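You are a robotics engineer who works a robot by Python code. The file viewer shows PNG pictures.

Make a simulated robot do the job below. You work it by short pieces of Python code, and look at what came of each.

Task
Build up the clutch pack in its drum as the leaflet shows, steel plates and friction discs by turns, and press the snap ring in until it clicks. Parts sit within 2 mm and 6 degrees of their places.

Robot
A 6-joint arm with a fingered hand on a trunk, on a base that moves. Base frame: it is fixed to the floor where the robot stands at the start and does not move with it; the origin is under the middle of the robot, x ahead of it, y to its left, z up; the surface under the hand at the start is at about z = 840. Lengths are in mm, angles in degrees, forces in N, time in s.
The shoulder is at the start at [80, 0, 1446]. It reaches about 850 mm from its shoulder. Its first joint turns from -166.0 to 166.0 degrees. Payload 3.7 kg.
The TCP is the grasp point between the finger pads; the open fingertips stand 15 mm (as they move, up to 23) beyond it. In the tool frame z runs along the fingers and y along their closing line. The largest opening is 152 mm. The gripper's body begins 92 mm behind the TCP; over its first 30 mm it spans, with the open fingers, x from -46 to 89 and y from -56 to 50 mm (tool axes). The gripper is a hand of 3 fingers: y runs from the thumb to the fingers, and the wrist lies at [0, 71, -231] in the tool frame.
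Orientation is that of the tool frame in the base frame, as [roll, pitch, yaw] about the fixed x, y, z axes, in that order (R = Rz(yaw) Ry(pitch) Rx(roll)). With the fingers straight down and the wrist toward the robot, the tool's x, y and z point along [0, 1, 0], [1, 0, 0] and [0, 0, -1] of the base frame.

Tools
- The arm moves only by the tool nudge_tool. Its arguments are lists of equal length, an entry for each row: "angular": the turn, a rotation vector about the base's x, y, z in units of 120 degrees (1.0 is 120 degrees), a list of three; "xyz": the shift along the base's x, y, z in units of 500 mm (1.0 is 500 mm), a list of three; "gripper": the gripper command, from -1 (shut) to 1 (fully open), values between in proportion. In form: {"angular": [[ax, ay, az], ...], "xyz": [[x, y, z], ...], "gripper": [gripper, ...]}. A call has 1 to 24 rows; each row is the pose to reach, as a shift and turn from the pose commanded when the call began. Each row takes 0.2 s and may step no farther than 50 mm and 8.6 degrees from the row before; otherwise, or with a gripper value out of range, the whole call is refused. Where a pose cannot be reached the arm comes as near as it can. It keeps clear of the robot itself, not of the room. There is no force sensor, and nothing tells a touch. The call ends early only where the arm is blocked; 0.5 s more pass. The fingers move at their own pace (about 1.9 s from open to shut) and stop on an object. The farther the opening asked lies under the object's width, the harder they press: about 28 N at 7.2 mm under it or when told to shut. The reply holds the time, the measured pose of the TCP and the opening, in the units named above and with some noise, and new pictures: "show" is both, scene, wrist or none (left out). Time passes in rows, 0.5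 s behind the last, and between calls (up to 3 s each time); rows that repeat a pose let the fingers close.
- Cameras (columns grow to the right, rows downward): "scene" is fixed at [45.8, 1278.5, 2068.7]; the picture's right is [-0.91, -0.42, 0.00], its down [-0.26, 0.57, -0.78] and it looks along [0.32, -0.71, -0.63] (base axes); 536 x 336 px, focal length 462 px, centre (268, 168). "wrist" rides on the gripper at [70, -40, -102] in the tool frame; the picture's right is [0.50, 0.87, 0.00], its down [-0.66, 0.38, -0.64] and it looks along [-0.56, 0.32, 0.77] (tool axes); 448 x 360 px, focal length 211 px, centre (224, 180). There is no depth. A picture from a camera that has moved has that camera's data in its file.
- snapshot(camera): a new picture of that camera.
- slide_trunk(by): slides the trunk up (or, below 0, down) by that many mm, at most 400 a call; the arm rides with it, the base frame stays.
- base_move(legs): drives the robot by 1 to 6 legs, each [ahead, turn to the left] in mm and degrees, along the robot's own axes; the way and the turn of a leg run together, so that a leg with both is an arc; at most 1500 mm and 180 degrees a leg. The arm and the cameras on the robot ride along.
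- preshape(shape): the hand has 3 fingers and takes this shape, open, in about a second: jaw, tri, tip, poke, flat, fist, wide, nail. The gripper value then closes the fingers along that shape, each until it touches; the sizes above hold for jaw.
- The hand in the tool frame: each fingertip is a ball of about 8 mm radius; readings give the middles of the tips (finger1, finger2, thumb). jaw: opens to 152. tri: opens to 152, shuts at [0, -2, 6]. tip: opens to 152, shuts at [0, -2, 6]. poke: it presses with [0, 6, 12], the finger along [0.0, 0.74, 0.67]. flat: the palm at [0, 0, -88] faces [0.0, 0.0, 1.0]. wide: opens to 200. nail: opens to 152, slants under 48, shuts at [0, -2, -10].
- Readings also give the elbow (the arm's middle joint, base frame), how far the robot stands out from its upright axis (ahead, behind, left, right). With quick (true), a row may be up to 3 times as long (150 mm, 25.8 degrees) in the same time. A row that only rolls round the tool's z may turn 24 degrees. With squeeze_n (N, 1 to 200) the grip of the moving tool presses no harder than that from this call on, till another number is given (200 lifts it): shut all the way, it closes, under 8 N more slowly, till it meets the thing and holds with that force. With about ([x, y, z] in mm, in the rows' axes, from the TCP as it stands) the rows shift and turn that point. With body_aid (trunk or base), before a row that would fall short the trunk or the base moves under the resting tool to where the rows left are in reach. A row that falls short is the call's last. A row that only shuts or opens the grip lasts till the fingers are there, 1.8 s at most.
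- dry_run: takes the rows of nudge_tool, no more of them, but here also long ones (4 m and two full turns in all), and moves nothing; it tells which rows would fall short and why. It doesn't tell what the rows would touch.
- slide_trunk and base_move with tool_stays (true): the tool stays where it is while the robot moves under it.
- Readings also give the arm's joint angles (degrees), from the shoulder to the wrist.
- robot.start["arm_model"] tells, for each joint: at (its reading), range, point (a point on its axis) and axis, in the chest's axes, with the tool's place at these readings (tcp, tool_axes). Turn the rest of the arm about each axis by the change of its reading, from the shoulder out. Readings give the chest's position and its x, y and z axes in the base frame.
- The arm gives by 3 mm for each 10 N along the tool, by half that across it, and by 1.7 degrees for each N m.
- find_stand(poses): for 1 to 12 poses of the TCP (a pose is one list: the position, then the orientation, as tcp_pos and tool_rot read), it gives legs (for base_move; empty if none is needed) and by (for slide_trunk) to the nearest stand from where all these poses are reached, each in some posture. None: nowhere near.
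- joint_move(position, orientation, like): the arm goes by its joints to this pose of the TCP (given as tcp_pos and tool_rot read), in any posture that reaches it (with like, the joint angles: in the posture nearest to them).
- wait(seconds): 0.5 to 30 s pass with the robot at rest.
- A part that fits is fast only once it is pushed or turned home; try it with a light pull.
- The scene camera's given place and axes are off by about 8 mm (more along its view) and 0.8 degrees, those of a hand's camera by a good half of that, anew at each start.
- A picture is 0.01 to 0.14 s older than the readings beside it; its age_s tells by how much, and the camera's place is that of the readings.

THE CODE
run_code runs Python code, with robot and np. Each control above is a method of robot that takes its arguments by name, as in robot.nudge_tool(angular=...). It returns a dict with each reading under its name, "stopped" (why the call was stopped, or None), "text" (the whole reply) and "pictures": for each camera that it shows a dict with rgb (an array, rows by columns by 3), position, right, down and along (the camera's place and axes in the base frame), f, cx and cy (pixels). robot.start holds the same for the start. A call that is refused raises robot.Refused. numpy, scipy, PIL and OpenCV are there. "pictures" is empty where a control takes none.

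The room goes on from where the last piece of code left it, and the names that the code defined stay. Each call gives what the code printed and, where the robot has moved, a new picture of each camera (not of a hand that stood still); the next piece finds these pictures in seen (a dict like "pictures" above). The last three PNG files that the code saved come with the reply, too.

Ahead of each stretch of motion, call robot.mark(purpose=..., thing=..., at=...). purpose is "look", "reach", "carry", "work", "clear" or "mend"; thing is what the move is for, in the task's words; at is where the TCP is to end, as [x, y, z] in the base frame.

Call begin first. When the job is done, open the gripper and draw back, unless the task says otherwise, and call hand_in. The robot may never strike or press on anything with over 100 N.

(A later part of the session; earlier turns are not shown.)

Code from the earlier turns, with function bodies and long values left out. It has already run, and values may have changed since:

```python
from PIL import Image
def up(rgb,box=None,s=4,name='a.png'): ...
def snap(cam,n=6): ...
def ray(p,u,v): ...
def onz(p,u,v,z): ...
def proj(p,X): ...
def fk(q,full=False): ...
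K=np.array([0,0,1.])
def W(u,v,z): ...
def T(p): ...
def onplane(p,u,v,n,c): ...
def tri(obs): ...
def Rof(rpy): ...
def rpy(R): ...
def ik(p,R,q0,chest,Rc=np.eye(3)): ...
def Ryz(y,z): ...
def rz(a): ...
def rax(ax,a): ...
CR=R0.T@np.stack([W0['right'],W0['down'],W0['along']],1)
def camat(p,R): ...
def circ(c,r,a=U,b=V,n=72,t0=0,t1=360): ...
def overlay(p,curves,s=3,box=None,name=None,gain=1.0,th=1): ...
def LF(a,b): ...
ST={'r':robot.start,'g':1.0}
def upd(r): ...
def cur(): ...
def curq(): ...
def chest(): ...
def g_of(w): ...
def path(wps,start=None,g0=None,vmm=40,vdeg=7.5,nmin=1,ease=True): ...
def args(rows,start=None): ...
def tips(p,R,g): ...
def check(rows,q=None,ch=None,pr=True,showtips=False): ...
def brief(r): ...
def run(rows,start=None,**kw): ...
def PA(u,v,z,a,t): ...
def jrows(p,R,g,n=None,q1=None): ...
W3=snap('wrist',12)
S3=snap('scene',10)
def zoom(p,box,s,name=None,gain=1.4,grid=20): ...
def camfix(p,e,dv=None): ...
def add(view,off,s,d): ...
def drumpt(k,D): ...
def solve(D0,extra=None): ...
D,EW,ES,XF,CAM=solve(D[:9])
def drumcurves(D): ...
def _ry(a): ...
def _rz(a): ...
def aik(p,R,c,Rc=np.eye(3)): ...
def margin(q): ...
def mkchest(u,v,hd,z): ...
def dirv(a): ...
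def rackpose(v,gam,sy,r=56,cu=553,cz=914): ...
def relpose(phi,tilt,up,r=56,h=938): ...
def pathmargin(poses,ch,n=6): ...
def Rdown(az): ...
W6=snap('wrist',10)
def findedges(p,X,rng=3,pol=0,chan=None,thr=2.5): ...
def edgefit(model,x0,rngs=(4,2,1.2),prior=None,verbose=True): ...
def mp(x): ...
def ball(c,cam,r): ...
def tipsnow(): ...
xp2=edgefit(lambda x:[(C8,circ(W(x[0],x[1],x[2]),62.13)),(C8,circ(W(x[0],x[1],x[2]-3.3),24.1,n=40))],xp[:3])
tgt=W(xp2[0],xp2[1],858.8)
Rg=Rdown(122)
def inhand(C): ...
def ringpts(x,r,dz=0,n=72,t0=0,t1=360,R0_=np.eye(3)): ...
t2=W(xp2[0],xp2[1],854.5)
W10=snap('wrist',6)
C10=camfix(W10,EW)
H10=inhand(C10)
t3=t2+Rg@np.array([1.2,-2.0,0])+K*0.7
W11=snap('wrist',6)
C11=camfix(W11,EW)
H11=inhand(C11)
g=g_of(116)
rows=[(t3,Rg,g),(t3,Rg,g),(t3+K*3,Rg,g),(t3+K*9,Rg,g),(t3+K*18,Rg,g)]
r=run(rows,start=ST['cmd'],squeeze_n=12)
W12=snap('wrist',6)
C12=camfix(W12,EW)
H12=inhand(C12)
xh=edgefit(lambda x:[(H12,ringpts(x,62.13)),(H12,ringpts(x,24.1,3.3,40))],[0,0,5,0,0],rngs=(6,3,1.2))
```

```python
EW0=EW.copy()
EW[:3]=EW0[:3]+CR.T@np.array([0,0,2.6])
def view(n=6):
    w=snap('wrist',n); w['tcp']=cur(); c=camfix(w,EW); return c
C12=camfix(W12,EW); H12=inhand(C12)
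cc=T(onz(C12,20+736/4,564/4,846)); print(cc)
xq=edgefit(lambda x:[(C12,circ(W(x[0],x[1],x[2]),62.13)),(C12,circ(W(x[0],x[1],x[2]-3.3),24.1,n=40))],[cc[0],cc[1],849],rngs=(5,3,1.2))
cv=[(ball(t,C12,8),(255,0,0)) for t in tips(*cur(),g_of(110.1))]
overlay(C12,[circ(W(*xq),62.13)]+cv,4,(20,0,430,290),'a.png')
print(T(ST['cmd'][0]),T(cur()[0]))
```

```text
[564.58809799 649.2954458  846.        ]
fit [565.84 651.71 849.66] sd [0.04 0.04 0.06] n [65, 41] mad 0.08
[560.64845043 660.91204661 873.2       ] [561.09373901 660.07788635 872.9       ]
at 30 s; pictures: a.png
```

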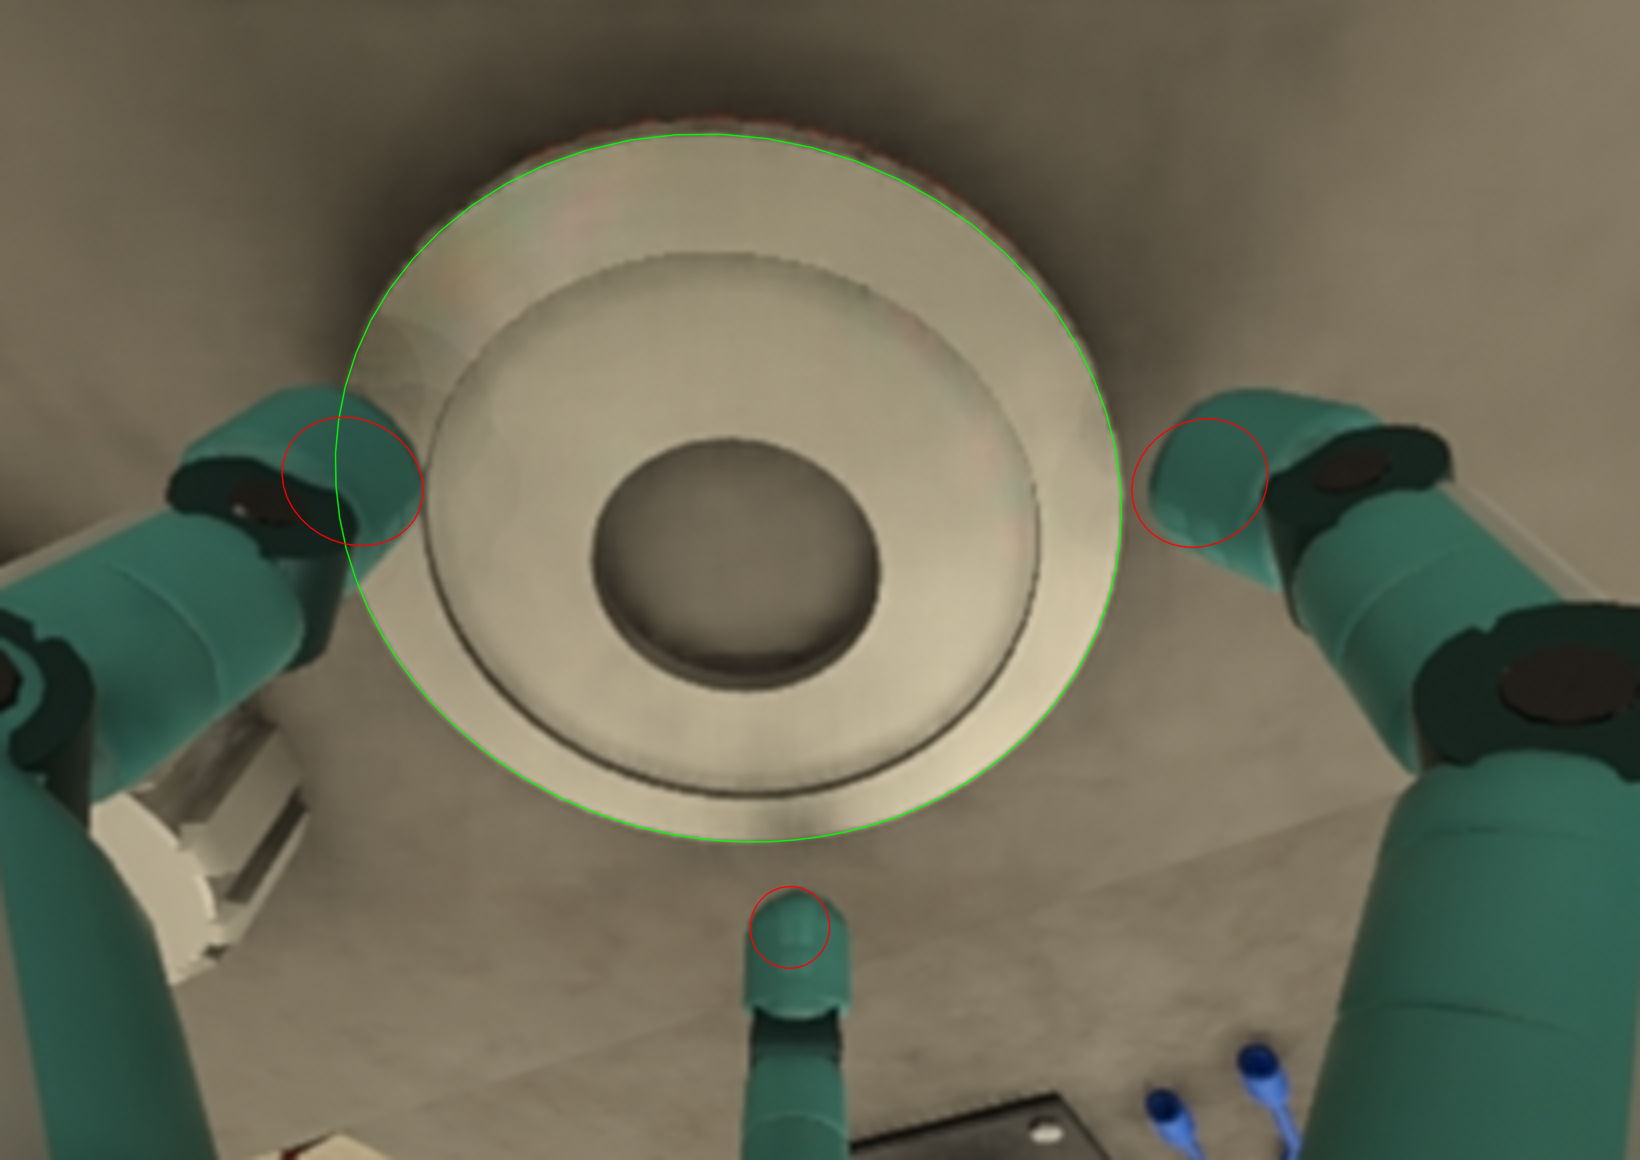

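```python
EW[0]-=1.35
C12=camfix(W12,EW)
xq=edgefit(lambda x:[(C12,circ(W(x[0],x[1],x[2]),62.13)),(C12,circ(W(x[0],x[1],x[2]-3.3),24.1,n=40))],xq,rngs=(3,1.2))
t4=W(xq[0],xq[1],853.0)
robot.mark(purpose='mend',thing='piston',at=t4.tolist())
pc=ST['cmd'][0]; g=g_of(136)
rows=[(pc+(t4+K*18-pc)*.5,Rg,g),(t4+K*16,Rg,g),(t4+K*13,Rg,g),(t4+K*6,Rg,g),(t4+K*1,Rg,g),(t4,Rg,g),(t4,Rg,-1),(t4,Rg,-1),(t4,Rg,-1)]
r=run(rows,start=(cur()[0],Rg),squeeze_n=14); print(r['fingertips']); print(T(tipsnow()).round(1))
def pistfit(x0=[0,0,5,0,0],nm='a.png'):
    C=view(); H=inhand(C)
    xh=edgefit(lambda x:[(H,ringpts(x,62.13)),(H,ringpts(x,24.1,3.3,40))],x0,rngs=(6,3,1.2))
    overlay(H,[ringpts(xh,62.13)],4,(20,0,430,290),nm); return C,xh
C13,xh=pistfit()
```

```text
fit [567.03 651.08 849.65] sd [0.04 0.04 0.06] n [65, 41] mad 0.08
t 32.9 stopped None uvz [567.  652.1 853.9] rot [179.8, 0.1, -170.4] w 118.9 q [52.6, 28.9, 0.0, 69.0, -39.5, -91.5, -100.4] chest [255.8, 370.1, 1366.3]
[[59.8, 35.2, 5.1], [-57.3, 32.5, 4.8], [0.0, -71.1, 5.2]]
[[497.6 650.4 848.8]
 [598.4 710.  849.3]
 [604.5 591.8 848.5]]
fit [ 0.91 -0.43  5.23  0.09 -0.01] sd [0.04 0.04 0.07 0.08 0.09] n [64, 41] mad 0.08
at 33 s; pictures: scene, wrist, a.png
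```

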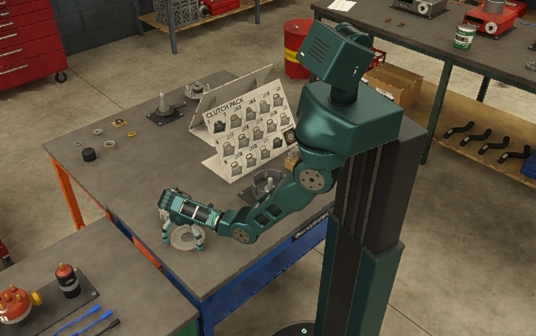

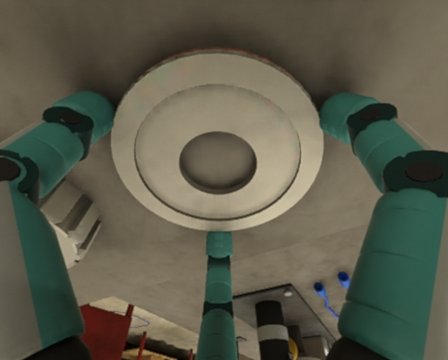

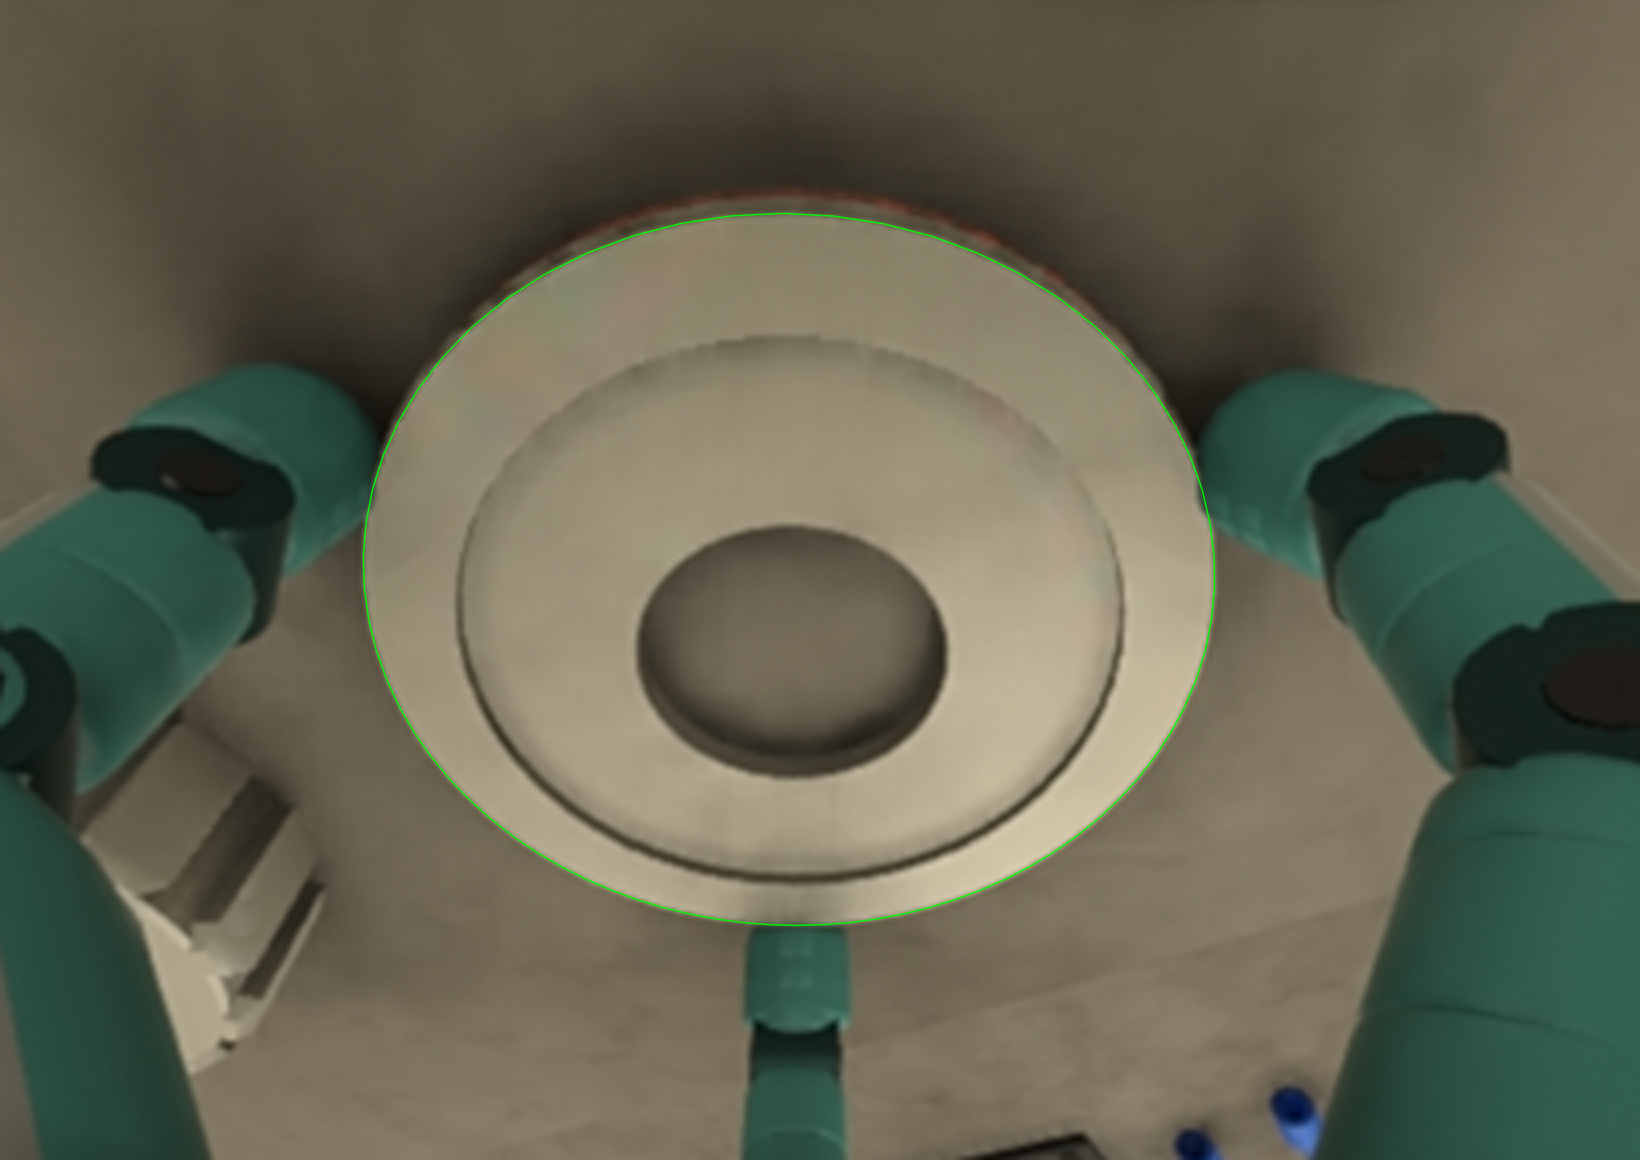

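```python
robot.mark(purpose='carry',thing='piston',at=W(537.3,280.4,930).tolist())
rows=[(t4+K*h,Rg,-1) for h in (1,2.5,4.5,7)]
r=run(rows,start=ST['cmd']); print(r['fingertips']); print(T(tipsnow()).round(1))
C14,xh=pistfit(xh)
```

```text
t 34.2 stopped None uvz [567.2 653.6 863.4] rot [179.9, 0.1, -170.3] w 101.3 q [52.5, 29.1, 0.0, 70.5, -39.6, -92.8, -101.5] chest [255.2, 369.6, 1366.1]
[[51.1, 28.8, 7.4], [-48.0, 27.9, 6.3], [-0.2, -58.3, 6.9]]
[[508.6 651.  856. ]
 [593.1 702.7 857.2]
 [598.3 604.3 856.4]]
fit [ 1.49 -3.03 14.37 -0.04 -0.02] sd [0.04 0.05 0.1  0.1  0.12] n [54, 41] mad 0.07
at 34 s; pictures: scene, wrist, a.png
```

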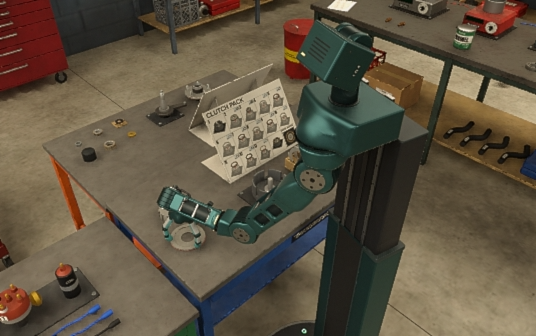

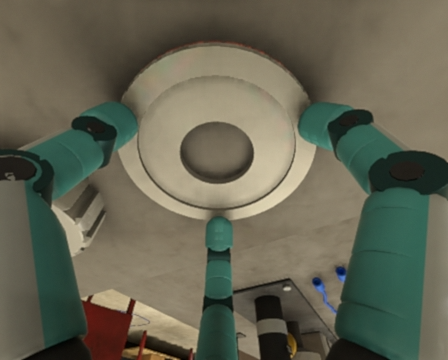

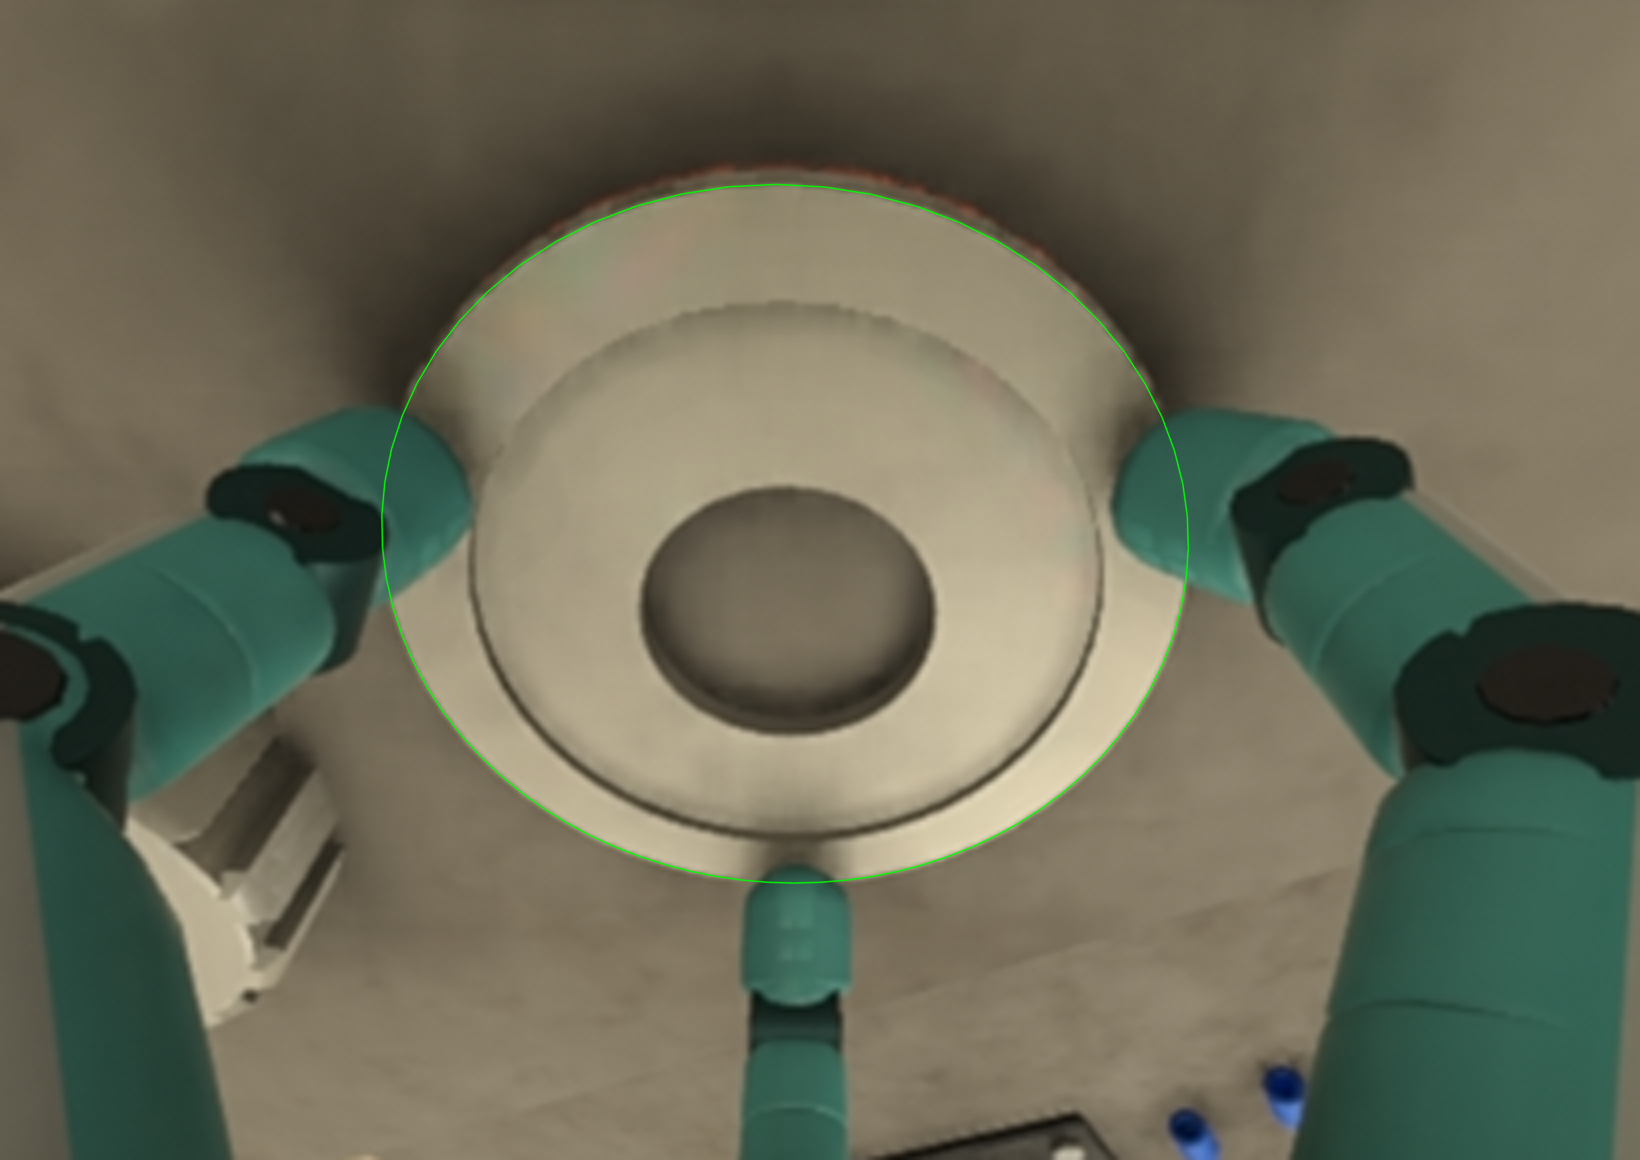

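```python
def edgepose(cu,cv,az,r=53,h=845):
    d=dirv(az); return W(cu,cv,h)-d*(r+6),Ryz(K,d)
res=[]
c0,Rc0=chest(); print(T(c0))
for back in (0,150,300,440):
  for z in (1366,1266,1166):
    ch=(c0-Rc0[:,0]*back+K*(z-c0[2]),Rc0)
    for cv_ in (400,480,560,650):
      for az in (-30,0,30):
        g=edgepose(368,cv_,az); pre=(g[0]-g[1][:,2]*35,g[1]); l=(g[0]+K*60,g[1])
        for phi in (120,150,180,210):
            rp=relpose(phi,28,1)
            m,mx,qs=pathmargin([pre,g,l,(rp[0]+K*70,rp[1]),rp],ch,4)
            if m>5: res.append((round(float(m)),back,z,cv_,az,phi,qs[1].round(0).tolist(),qs[-1].round(0).tolist()))
res.sort(reverse=True)
for b in (0,150,300,440):
    for x in [r for r in res if r[1]==b][:7]: print(x)
print(curq())
```

```text
[  95.86652357  438.79472383 1366.1       ]
(6, 440, 1366, 560, 30, 210, [4.0, 13.0, 57.0, -52.0, -42.0, 75.0], [64.0, 7.0, 108.0, 6.0, -94.0, -15.0])
(6, 440, 1366, 480, 30, 210, [9.0, -2.0, 75.0, -47.0, -41.0, 66.0], [64.0, 7.0, 108.0, 6.0, -94.0, -15.0])
(6, 440, 1366, 480, 0, 210, [-4.0, 28.0, 31.0, -57.0, -64.0, 110.0], [64.0, 7.0, 108.0, 6.0, -94.0, -15.0])
(6, 440, 1366, 400, 30, 210, [18.0, -13.0, 86.0, -42.0, -34.0, 57.0], [64.0, 7.0, 108.0, 6.0, -94.0, -15.0])
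(6, 440, 1366, 400, 0, 210, [-2.0, 8.0, 63.0, -53.0, -70.0, 98.0], [64.0, 7.0, 108.0, 6.0, -94.0, -15.0])
(5, 440, 1366, 560, 30, 180, [4.0, 13.0, 57.0, -52.0, -42.0, 75.0], [44.0, 10.0, 104.0, -12.0, -96.0, 31.0])
(5, 440, 1366, 480, 30, 180, [9.0, -2.0, 75.0, -47.0, -41.0, 66.0], [44.0, 10.0, 104.0, -12.0, -96.0, 31.0])
[  52.5   29.1   70.5  -39.6  -92.8 -101.5]
at 34 s; pictures: none, as the robot has not moved
```

```python
def best(pose,ch):
    c=aik(*pose,*ch)
    if not c: return -99,None
    q=max(c,key=margin); return round(float(margin(q))),q.round(0).astype(int).tolist()
for back in (0,220,440,560):
  for z in (1470,1366,1250):
    ch=(c0-Rc0[:,0]*back+K*(z-c0[2]),Rc0)
    print('back',back,'z',z)
    print('  pinch',[((cv_,az),)+best(edgepose(368,cv_,az),ch) for cv_ in (400,520,660) for az in (-30,0,30) if best(edgepose(368,cv_,az),ch)[0]>8])
    print('  rel',[(phi,)+best(relpose(phi,25,1),ch) for phi in (120,150,180,210,240) if best(relpose(phi,25,1),ch)[0]>8])
```

```text
back 0 z 1470
  pinch [((400, -30), 29, [-5, -24, 62, -49, -71, 143]), ((520, -30), 27, [-11, -8, 52, -43, -78, 141]), ((660, 0), 27, [-26, -8, 52, -52, -71, 134]), ((660, 30), 37, [104, -26, 62, 87, -40, -130])]
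  rel [(120, 38, [83, 1, 90, -21, -77, 57]), (150, 46, [106, -9, 101, -1, -67, 2]), (180, 34, [130, 0, 91, 20, -77, -54]), (210, 28, [136, 22, 61, 25, -84, -92])]
back 0 z 1366
  pinch [((400, -30), 28, [-5, -38, 98, -45, -86, 126]), ((520, -30), 17, [-11, -21, 92, -43, -98, 123]), ((660, -30), 15, [-12, 2, 71, -43, -100, 122]), ((660, 0), 27, [-26, -21, 92, -48, -88, 113]), ((660, 30), 25, [103, -41, 99, 64, -45, -99])]
  rel [(120, 16, [83, 3, 111, -20, -99, 49]), (150, 25, [106, -7, 122, -1, -90, 1]), (180, 17, [130, 2, 112, 20, -98, -47]), (210, 10, [136, 21, 85, 26, -105, -82])]
back 0 z 1250
  pinch [((400, -30), 14, [-4, -47, 128, -46, -101, 111]), ((660, 0), 11, [-26, -26, 121, -50, -104, 95]), ((660, 30), 15, [102, -51, 128, 50, -55, -76])]
  rel []
back 220 z 1470
  pinch [((400, 0), 33, [-5, -15, 58, -64, -58, 127]), ((400, 30), 35, [120, -19, 60, 71, -51, -125]), ((520, 0), 11, [-9, 6, 36, -63, -59, 129]), ((520, 30), 34, [22, -16, 59, -103, -19, 121]), ((660, 30), 11, [1, 6, 36, -86, -34, 120])]
  rel [(120, 30, [50, 18, 68, -25, -85, 90]), (150, 39, [57, -3, 95, -20, -76, 53]), (180, 44, [83, -11, 103, 2, -67, -6]), (210, 36, [106, 0, 92, 21, -79, -60]), (240, 30, [111, 23, 60, 25, -85, -96])]
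back 220 z 1366
  pinch [((400, -30), 22, [-1, -5, 78, -47, -93, 114]), ((400, 0), 38, [-5, -28, 96, -54, -70, 103]), ((400, 30), 34, [120, -32, 97, 56, -61, -100]), ((520, -30), 23, [-4, 18, 48, -45, -90, 122]), ((520, 0), 38, [-9, -10, 83, -52, -77, 101]), ((520, 30), 37, [23, -29, 96, -46, -27, 59]), ((660, 0), 26, [-10, 16, 51, -53, -74, 106]), ((660, 30), 56, [1, -10, 83, -50, -47, 73])]
  rel [(120, 9, [50, 18, 91, -26, -106, 80]), (150, 17, [57, -1, 116, -19, -98, 45]), (180, 23, [83, -9, 124, 2, -90, -5]), (210, 15, [106, 2, 113, 21, -100, -52]), (240, 9, [111, 22, 85, 26, -106, -86])]
back 220 z 1250
  pinch [((400, 0), 22, [-5, -34, 125, -50, -85, 85]), ((400, 30), 20, [120, -39, 127, 49, -75, -81]), ((520, 0), 22, [-9, -14, 112, -50, -93, 81]), ((520, 30), 22, [23, -36, 125, -27, -46, 36]), ((660, 0), 22, [-10, 10, 87, -50, -93, 84]), ((660, 30), 35, [1, -13, 112, -38, -65, 52])]
  rel []
back 440 z 1470
  pinch [((400, 30), 18, [18, 1, 43, -95, -22, 116])]
  rel [(150, 27, [32, 28, 52, -25, -74, 81]), (180, 45, [43, 7, 83, -15, -70, 37]), (210, 48, [64, 4, 88, 8, -67, -18]), (240, 40, [80, 18, 67, 23, -75, -66])]
back 440 z 1366
  pinch [((400, 0), 38, [-2, 8, 63, -53, -70, 98]), ((400, 30), 53, [18, -13, 86, -42, -34, 57]), ((520, 30), 42, [6, 5, 67, -49, -42, 70])]
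  rel [(150, 18, [32, 26, 78, -24, -97, 71]), (180, 23, [43, 8, 104, -14, -92, 32]), (210, 25, [64, 5, 109, 7, -90, -15]), (240, 19, [80, 18, 90, 22, -96, -57])]
back 440 z 1250
  pinch [((400, -30), 16, [0, 32, 51, -48, -99, 107]), ((400, 0), 28, [-2, 3, 95, -49, -87, 76]), ((400, 30), 31, [18, -18, 116, -27, -55, 37]), ((520, 0), 32, [-5, 25, 64, -50, -83, 86]), ((520, 30), 49, [6, 1, 98, -35, -62, 47]), ((660, 30), 38, [1, 25, 63, -42, -58, 60])]
  rel [(120, 9, [32, 56, 45, -25, -106, 99])]
back 560 z 1470
  pinch []
  rel [(180, 30, [32, 26, 55, -20, -64, 52]), (210, 46, [48, 16, 71, 0, -62, -1]), (240, 29, [64, 27, 54, 20, -64, -53])]
back 560 z 1366
  pinch [((400, 30), 40, [11, 6, 65, -47, -38, 66])]
  rel [(180, 28, [32, 24, 80, -18, -87, 44]), (210, 30, [48, 16, 94, 0, -85, 0]), (240, 28, [64, 25, 80, 18, -87, -45])]
back 560 z 1250
  pinch [((400, 0), 34, [-1, 25, 64, -50, -81, 84]), ((400, 30), 50, [11, 2, 97, -32, -59, 43]), ((520, 30), 44, [5, 22, 69, -39, -57, 55])]
  rel [(150, 13, [26, 50, 56, -25, -102, 76])]
at 34 s; pictures: none, as the robot has not moved
```

```python
p1=ST['cmd'][0]
full=path([(W(365,651,859.5),Rdown(150),-1)],start=(p1,Rg),vmm=25); o=check(full,pr=False); print([ (q.round(0).tolist(),round(e,1)) for q,e in o[::3]+o[-1:]])
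robot.mark(purpose='mend',thing='piston',at=W(365,651,859.5).tolist())
rows=path([(W(500,651,859.5),Rdown(131),-1)],start=(p1,Rg),vmm=14)
r=run(rows,start=ST['cmd']); print(r['fingertips']); print(T(tipsnow()).round(1))
C15,xh=pistfit(xh)
```

```text
[([52.0, 26.0, 75.0, -40.0, -93.0, -104.0], np.float64(0.0)), ([47.0, 12.0, 96.0, -39.0, -96.0, -113.0], np.float64(0.0)), ([41.0, -0.0, 112.0, -38.0, -96.0, -117.0], np.float64(0.0)), ([36.0, -6.0, 118.0, -38.0, -96.0, -118.0], np.float64(0.0))]
t 35.6 stopped None uvz [499.9 651.4 864.1] rot [179.9, 0.3, -161.5] w 99.2 q [48.8, 16.2, 0.0, 91.5, -39.0, -95.8, -110.3] chest [255.5, 369.3, 1366.0]
[[51.4, 29.7, 6.2], [-48.0, 27.9, 6.3], [-0.2, -58.3, 6.9]]
[[441.6 640.3 857.7]
 [518.  703.9 858.1]
 [538.2 607.4 857.1]]
fit [-0.47 -1.83 14.82  0.02  0.09] sd [0.04 0.04 0.09 0.11 0.11] n [55, 41] mad 0.07
at 36 s; pictures: scene, wrist, a.png
```

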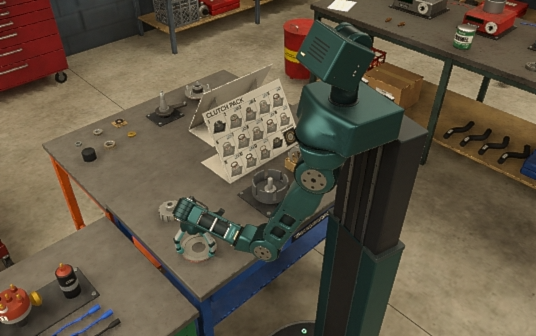

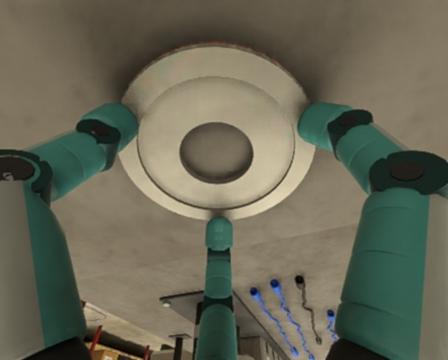

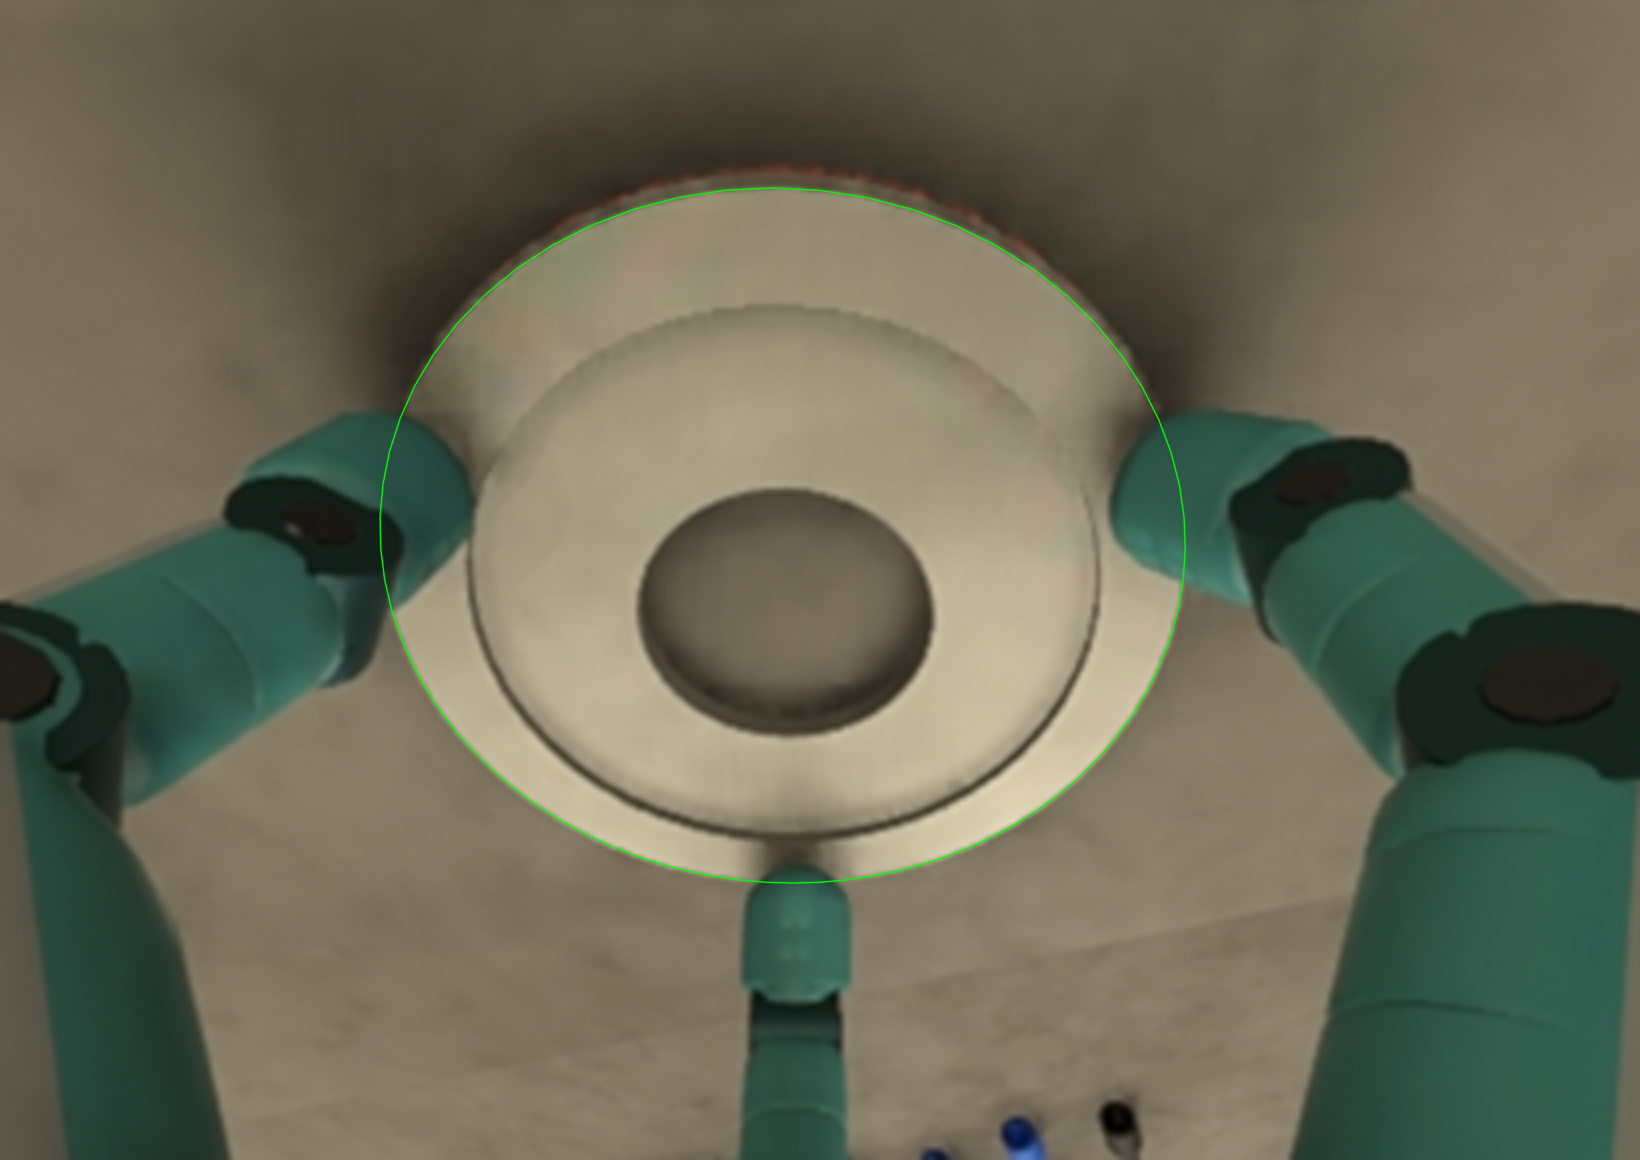

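```python
C3=camfix(W3,EW); C6=camfix(W6,EW); Sc=camfix(S3,ES)
a=overlay(C3,[np.array([W(u,100,840),W(u,800,840)]) for u in (340,350)],4,(330,0,448,200))
b=overlay(C6,[np.array([W(u,600,840),W(u,800,840)]) for u in (340,350)],4,(330,0,448,200))
c=overlay(Sc,[np.array([W(u,100,840),W(u,780,840)]) for u in (340,350)],8,(180,220,290,320))
Image.fromarray(np.hstack([a,b,c])).save('a.png')
```

```text
at 36 s; pictures: a.png
```

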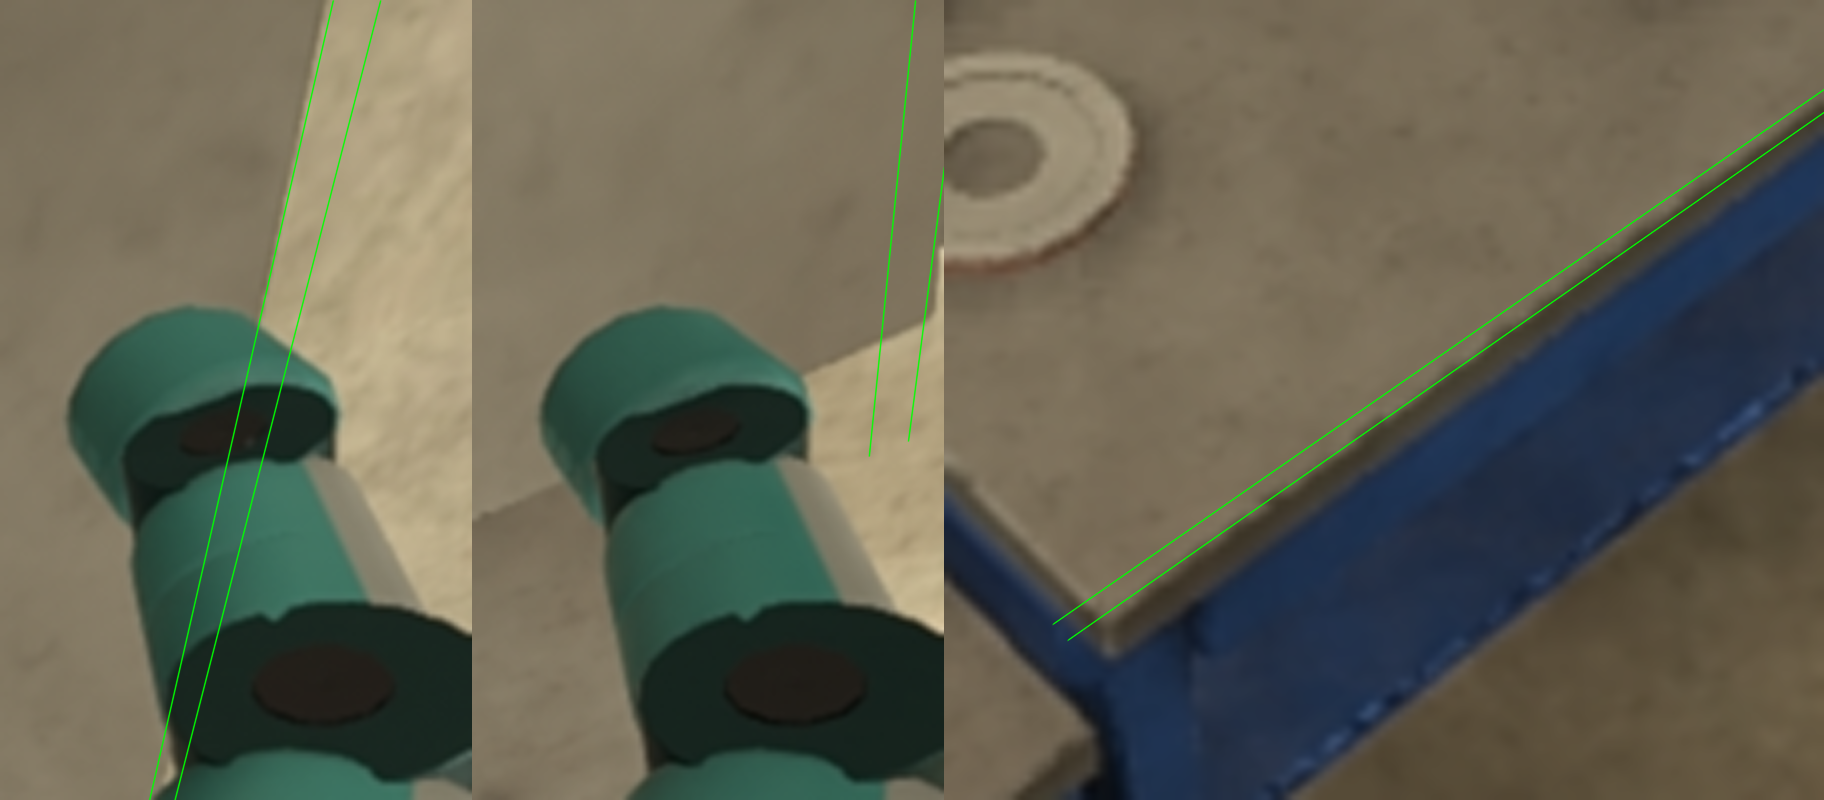

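```python
rows=path([(W(368,651,859.5),Rdown(140),-1)],start=ST['cmd'],vmm=20)
pe=rows[-1][0]; Re=rows[-1][1]
rows+=[(pe+K*4,Re,g_of(104)),(pe+K*14,Re,g_of(104)),(pe+K*30,Re,g_of(104))]
r=run(rows,start=ST['cmd']); print(r['fingertips'])
C16=view(); cc=T(cur()[0])
xq=edgefit(lambda x:[(C16,circ(W(x[0],x[1],x[2]),62.13)),(C16,circ(W(x[0],x[1],x[2]-3.3),24.1,n=40))],[369,650,849],rngs=(6,3,1.2))
overlay(C16,[circ(W(*xq),62.13),np.array([W(343.5,560,840),W(338,760,840)])],4,(20,0,430,290),'a.png');
```

```text
t 37.9 stopped None uvz [367.3 651.5 890.1] rot [-180.0, 0.0, -152.2] w 103.3 q [35.7, -2.0, 0.0, 121.3, -41.7, -107.1, -115.3] chest [256.2, 370.9, 1365.5]
[[52.3, 30.3, 5.7], [-52.4, 29.6, 6.3], [0.4, -60.1, 6.9]]
fit [369.55 649.21 848.12] sd [0.04 0.04 0.08] n [65, 41] mad 0.07
at 38 s; pictures: scene, wrist, a.png
```

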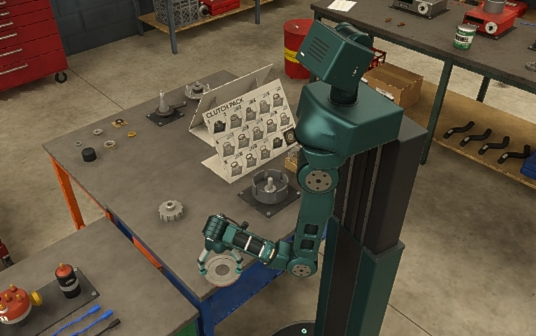

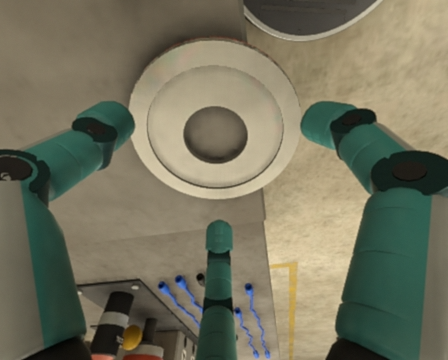

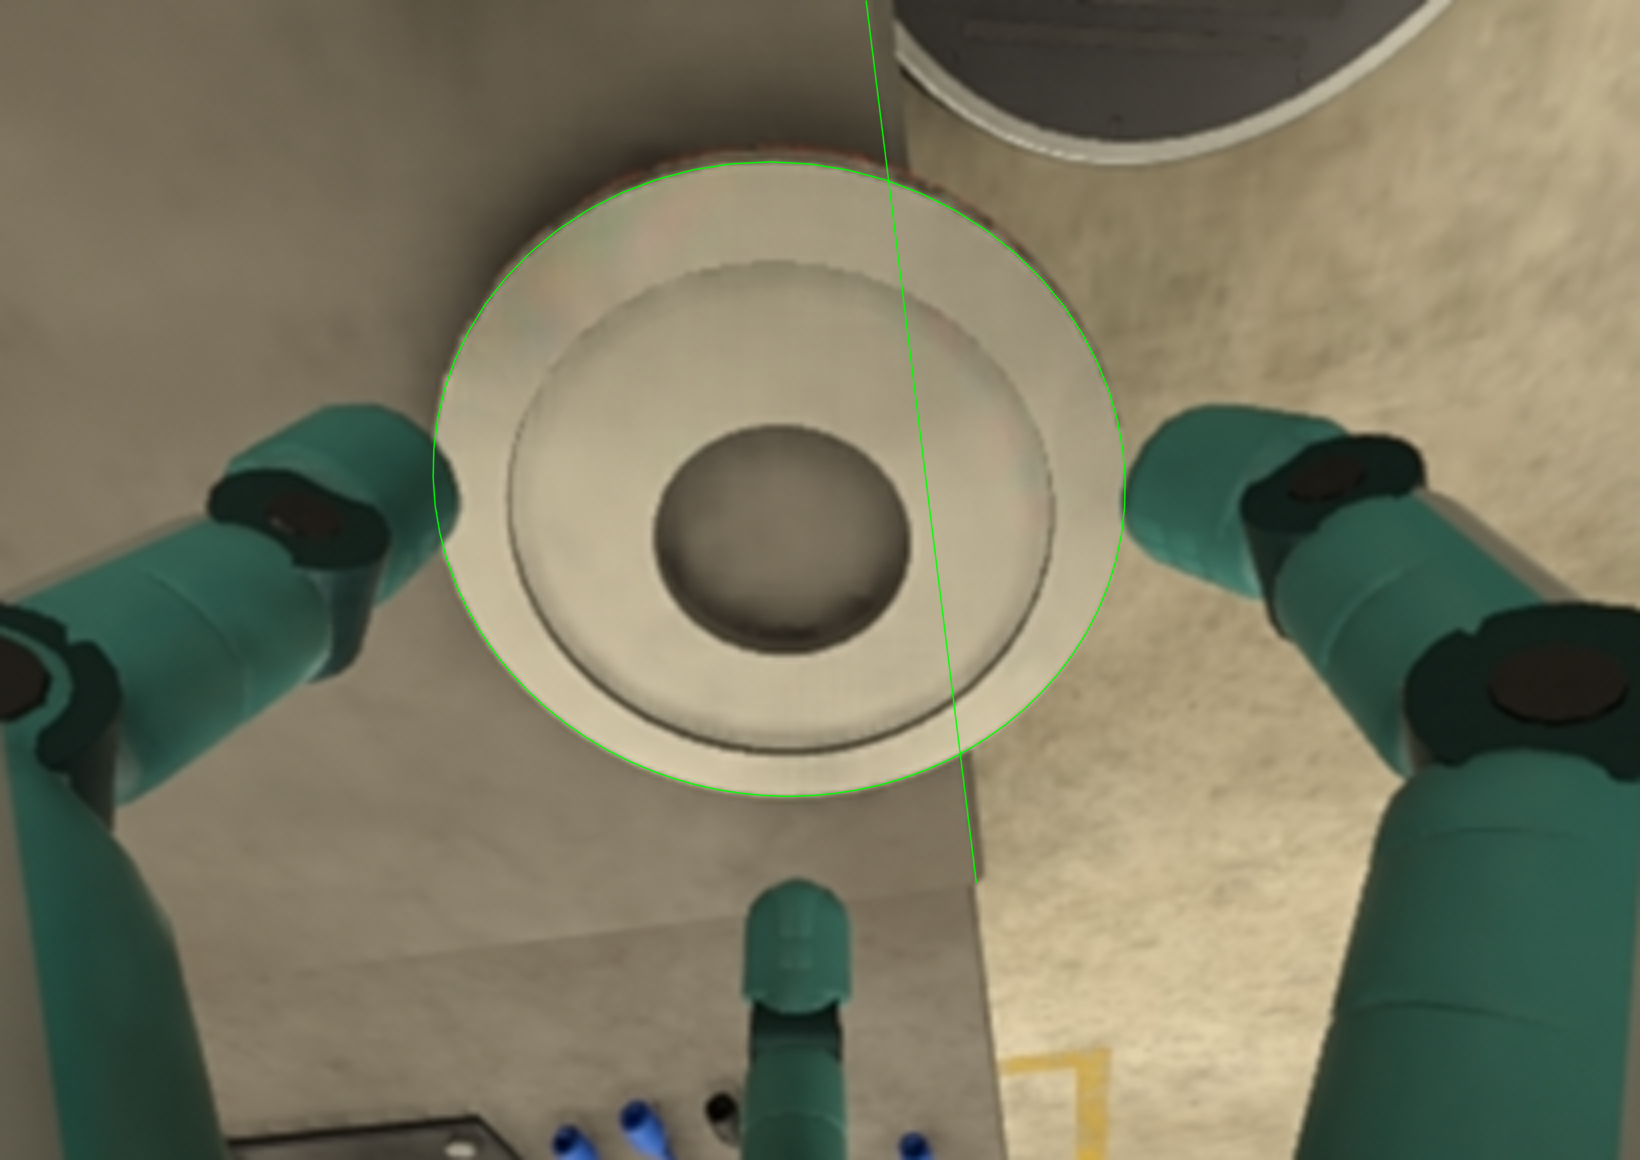

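```python
def edgepose(az,up,r=53,h=844.3):
    d=dirv(az); return W(xq[0],xq[1],h)-d*(r+6),Ryz(K*up,d)
c0,Rc0=chest()
for up_ in (-1,1):
 for back in (0,150,300):
  for z in ((1250,1150,1050,950) if up_<0 else (1470,1366)):
    ch=(c0-Rc0[:,0]*back+K*(z-c0[2]),Rc0)
    a=[(az,)+best(edgepose(az,up_),ch) for az in (-30,-15,0,15,30) if best(edgepose(az,up_),ch)[0]>5]
    b=[(phi,)+best(relpose(phi,25,up_),ch) for phi in (120,150,180,210) if best(relpose(phi,25,up_),ch)[0]>5]
    if a: print('up',up_,'back',back,'z',z,'\n  pinch',a,'\n  rel',b)
```

```text
up -1 back 0 z 1150 
  pinch [(-15, 8, [-19, -15, 104, -132, -107, -104]), (0, 11, [-27, -27, 112, -130, -104, -96]), (15, 11, [-35, -39, 117, -129, -104, -86]), (30, 6, [147, -46, 118, 127, -109, 81])] 
  rel [(120, 17, [73, 5, 130, -83, -62, -134]), (180, 16, [140, 4, 131, 81, -60, 134]), (210, 19, [145, 26, 97, 106, -88, 124])]
up -1 back 0 z 1050 
  pinch [(-30, 19, [-11, -3, 115, -138, -96, -125]), (-15, 21, [-19, -14, 126, -135, -92, -120]), (0, 13, [-27, -27, 134, -132, -90, -112]), (15, 7, [-35, -42, 140, -131, -91, -101]), (30, 6, [147, -52, 141, 130, -97, 96])] 
  rel [(120, 8, [73, 20, 139, -71, -67, -160]), (180, 6, [140, 19, 141, 69, -67, 161]), (210, 19, [145, 36, 105, 105, -83, 141])]
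up -1 back 0 z 950 
  pinch [(-30, 17, [-11, 5, 130, -137, -79, -141])] 
  rel [(210, 17, [145, 49, 106, 103, -79, 155])]
up -1 back 150 z 1250 
  pinch [(0, 10, [-13, 3, 64, -127, -105, -72]), (15, 23, [-10, -10, 77, -133, -92, -62]), (30, 17, [3, -20, 85, -147, -77, -40])] 
  rel [(120, 31, [49, 10, 100, -104, -84, -109]), (150, 21, [61, -15, 126, -90, -45, -106]), (180, 18, [108, -19, 129, 84, -29, 105]), (210, 35, [129, 3, 108, 101, -76, 109])]
up -1 back 150 z 1150 
  pinch [(-15, 13, [-11, 10, 78, -130, -102, -97]), (0, 25, [-13, -3, 94, -130, -90, -90]), (15, 33, [-10, -16, 105, -131, -77, -78]), (30, 22, [3, -26, 112, -142, -60, -53])] 
  rel [(120, 33, [49, 16, 114, -101, -79, -129]), (210, 24, [129, 10, 123, 95, -73, 131])]
up -1 back 150 z 1050 
  pinch [(-30, 16, [-7, 22, 81, -135, -99, -117]), (-15, 27, [-11, 10, 99, -132, -88, -113]), (0, 33, [-13, -2, 114, -128, -76, -107]), (15, 21, [-10, -15, 126, -125, -63, -96]), (30, 13, [3, -27, 134, -130, -44, -72])] 
  rel [(120, 23, [49, 28, 123, -97, -76, -149]), (210, 16, [129, 24, 131, 88, -73, 154])]
up -1 back 150 z 950 
  pinch [(-30, 28, [-7, 27, 96, -136, -86, -130]), (-15, 33, [-11, 16, 114, -129, -74, -129]), (0, 17, [-13, 5, 130, -121, -63, -128])] 
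  rel []
up -1 back 300 z 1250 
  pinch [(15, 15, [-6, 19, 40, -134, -95, -53]), (30, 18, [2, 5, 61, -146, -77, -42])] 
  rel [(120, 15, [35, 29, 69, -107, -100, -102]), (150, 38, [36, 3, 109, -98, -68, -108]), (180, 20, [61, -16, 127, -71, -17, -114]), (210, 27, [100, -7, 120, 91, -50, 107])]
up -1 back 300 z 1150 
  pinch [(0, 22, [-8, 24, 55, -130, -93, -80]), (15, 31, [-6, 10, 78, -133, -75, -74]), (30, 25, [2, -2, 92, -139, -58, -58])] 
  rel [(120, 21, [35, 33, 85, -109, -94, -120]), (150, 23, [36, 10, 124, -89, -67, -131]), (210, 12, [100, 1, 135, 72, -54, 137])]
up -1 back 300 z 1050 
  pinch [(-15, 18, [-8, 38, 53, -131, -97, -98]), (0, 35, [-8, 22, 81, -129, -78, -98]), (15, 38, [-6, 10, 100, -126, -61, -92]), (30, 34, [2, -1, 113, -126, -43, -79])] 
  rel [(120, 27, [35, 41, 93, -110, -88, -136]), (150, 15, [36, 23, 132, -80, -69, -155])]
up -1 back 300 z 950 
  pinch [(-30, 7, [-5, 59, 32, -133, -107, -106]), (-15, 31, [-8, 40, 72, -131, -84, -113]), (0, 40, [-8, 27, 96, -124, -67, -114]), (15, 33, [-6, 16, 114, -113, -51, -114]), (30, 20, [2, 7, 127, -99, -34, -113])] 
  rel [(120, 24, [35, 53, 95, -109, -84, -148])]
up 1 back 0 z 1470 
  pinch [(-15, 14, [-19, 3, 39, -48, -74, 139]), (0, 29, [-27, -9, 54, -52, -71, 135]), (15, 35, [-35, -20, 60, -57, -65, 135]), (30, 17, [147, -25, 62, 57, -64, -139])] 
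  rel [(120, 38, [83, 1, 90, -21, -77, 56]), (150, 46, [106, -9, 101, -1, -67, 1]), (180, 34, [130, 0, 91, 20, -77, -54]), (210, 27, [137, 22, 61, 25, -83, -92])]
up 1 back 0 z 1366 
  pinch [(-30, 15, [-11, 0, 73, -43, -100, 122]), (-15, 20, [-19, -11, 85, -46, -95, 117]), (0, 27, [-27, -23, 93, -48, -88, 114]), (15, 33, [-35, -33, 97, -51, -79, 115]), (30, 17, [147, -40, 98, 51, -77, -120])] 
  rel [(120, 17, [83, 3, 111, -20, -98, 49]), (150, 25, [106, -7, 122, -1, -90, 1]), (180, 17, [130, 2, 112, 20, -98, -47]), (210, 10, [137, 21, 85, 26, -105, -82])]
up 1 back 150 z 1470 
  pinch [(15, 15, [-10, 2, 40, -70, -51, 123]), (30, 28, [3, -9, 53, -84, -32, 115])] 
  rel [(120, 30, [58, 10, 79, -25, -85, 80]), (150, 43, [71, -8, 100, -15, -72, 39]), (180, 44, [101, -11, 103, 10, -69, -25]), (210, 32, [118, 5, 86, 24, -83, -72])]
up 1 back 150 z 1366 
  pinch [(-15, 28, [-11, 15, 53, -48, -86, 115]), (0, 36, [-13, 0, 73, -51, -79, 103]), (15, 49, [-10, -12, 85, -53, -66, 92]), (30, 44, [3, -22, 92, -52, -43, 75])] 
  rel [(120, 10, [58, 11, 101, -25, -105, 71]), (150, 21, [71, -6, 121, -15, -94, 33]), (180, 23, [101, -9, 124, 10, -92, -21]), (210, 12, [118, 6, 107, 24, -103, -63])]
up 1 back 300 z 1366 
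  pinch [(15, 28, [-6, 15, 53, -55, -60, 94]), (30, 46, [2, 2, 71, -50, -46, 74])] 
  rel [(120, 11, [42, 28, 75, -26, -104, 90]), (150, 15, [46, 7, 106, -22, -100, 56]), (180, 24, [65, -6, 121, -5, -91, 11]), (210, 19, [91, 0, 115, 17, -96, -39])]
at 38 s; pictures: none, as the robot has not moved
```

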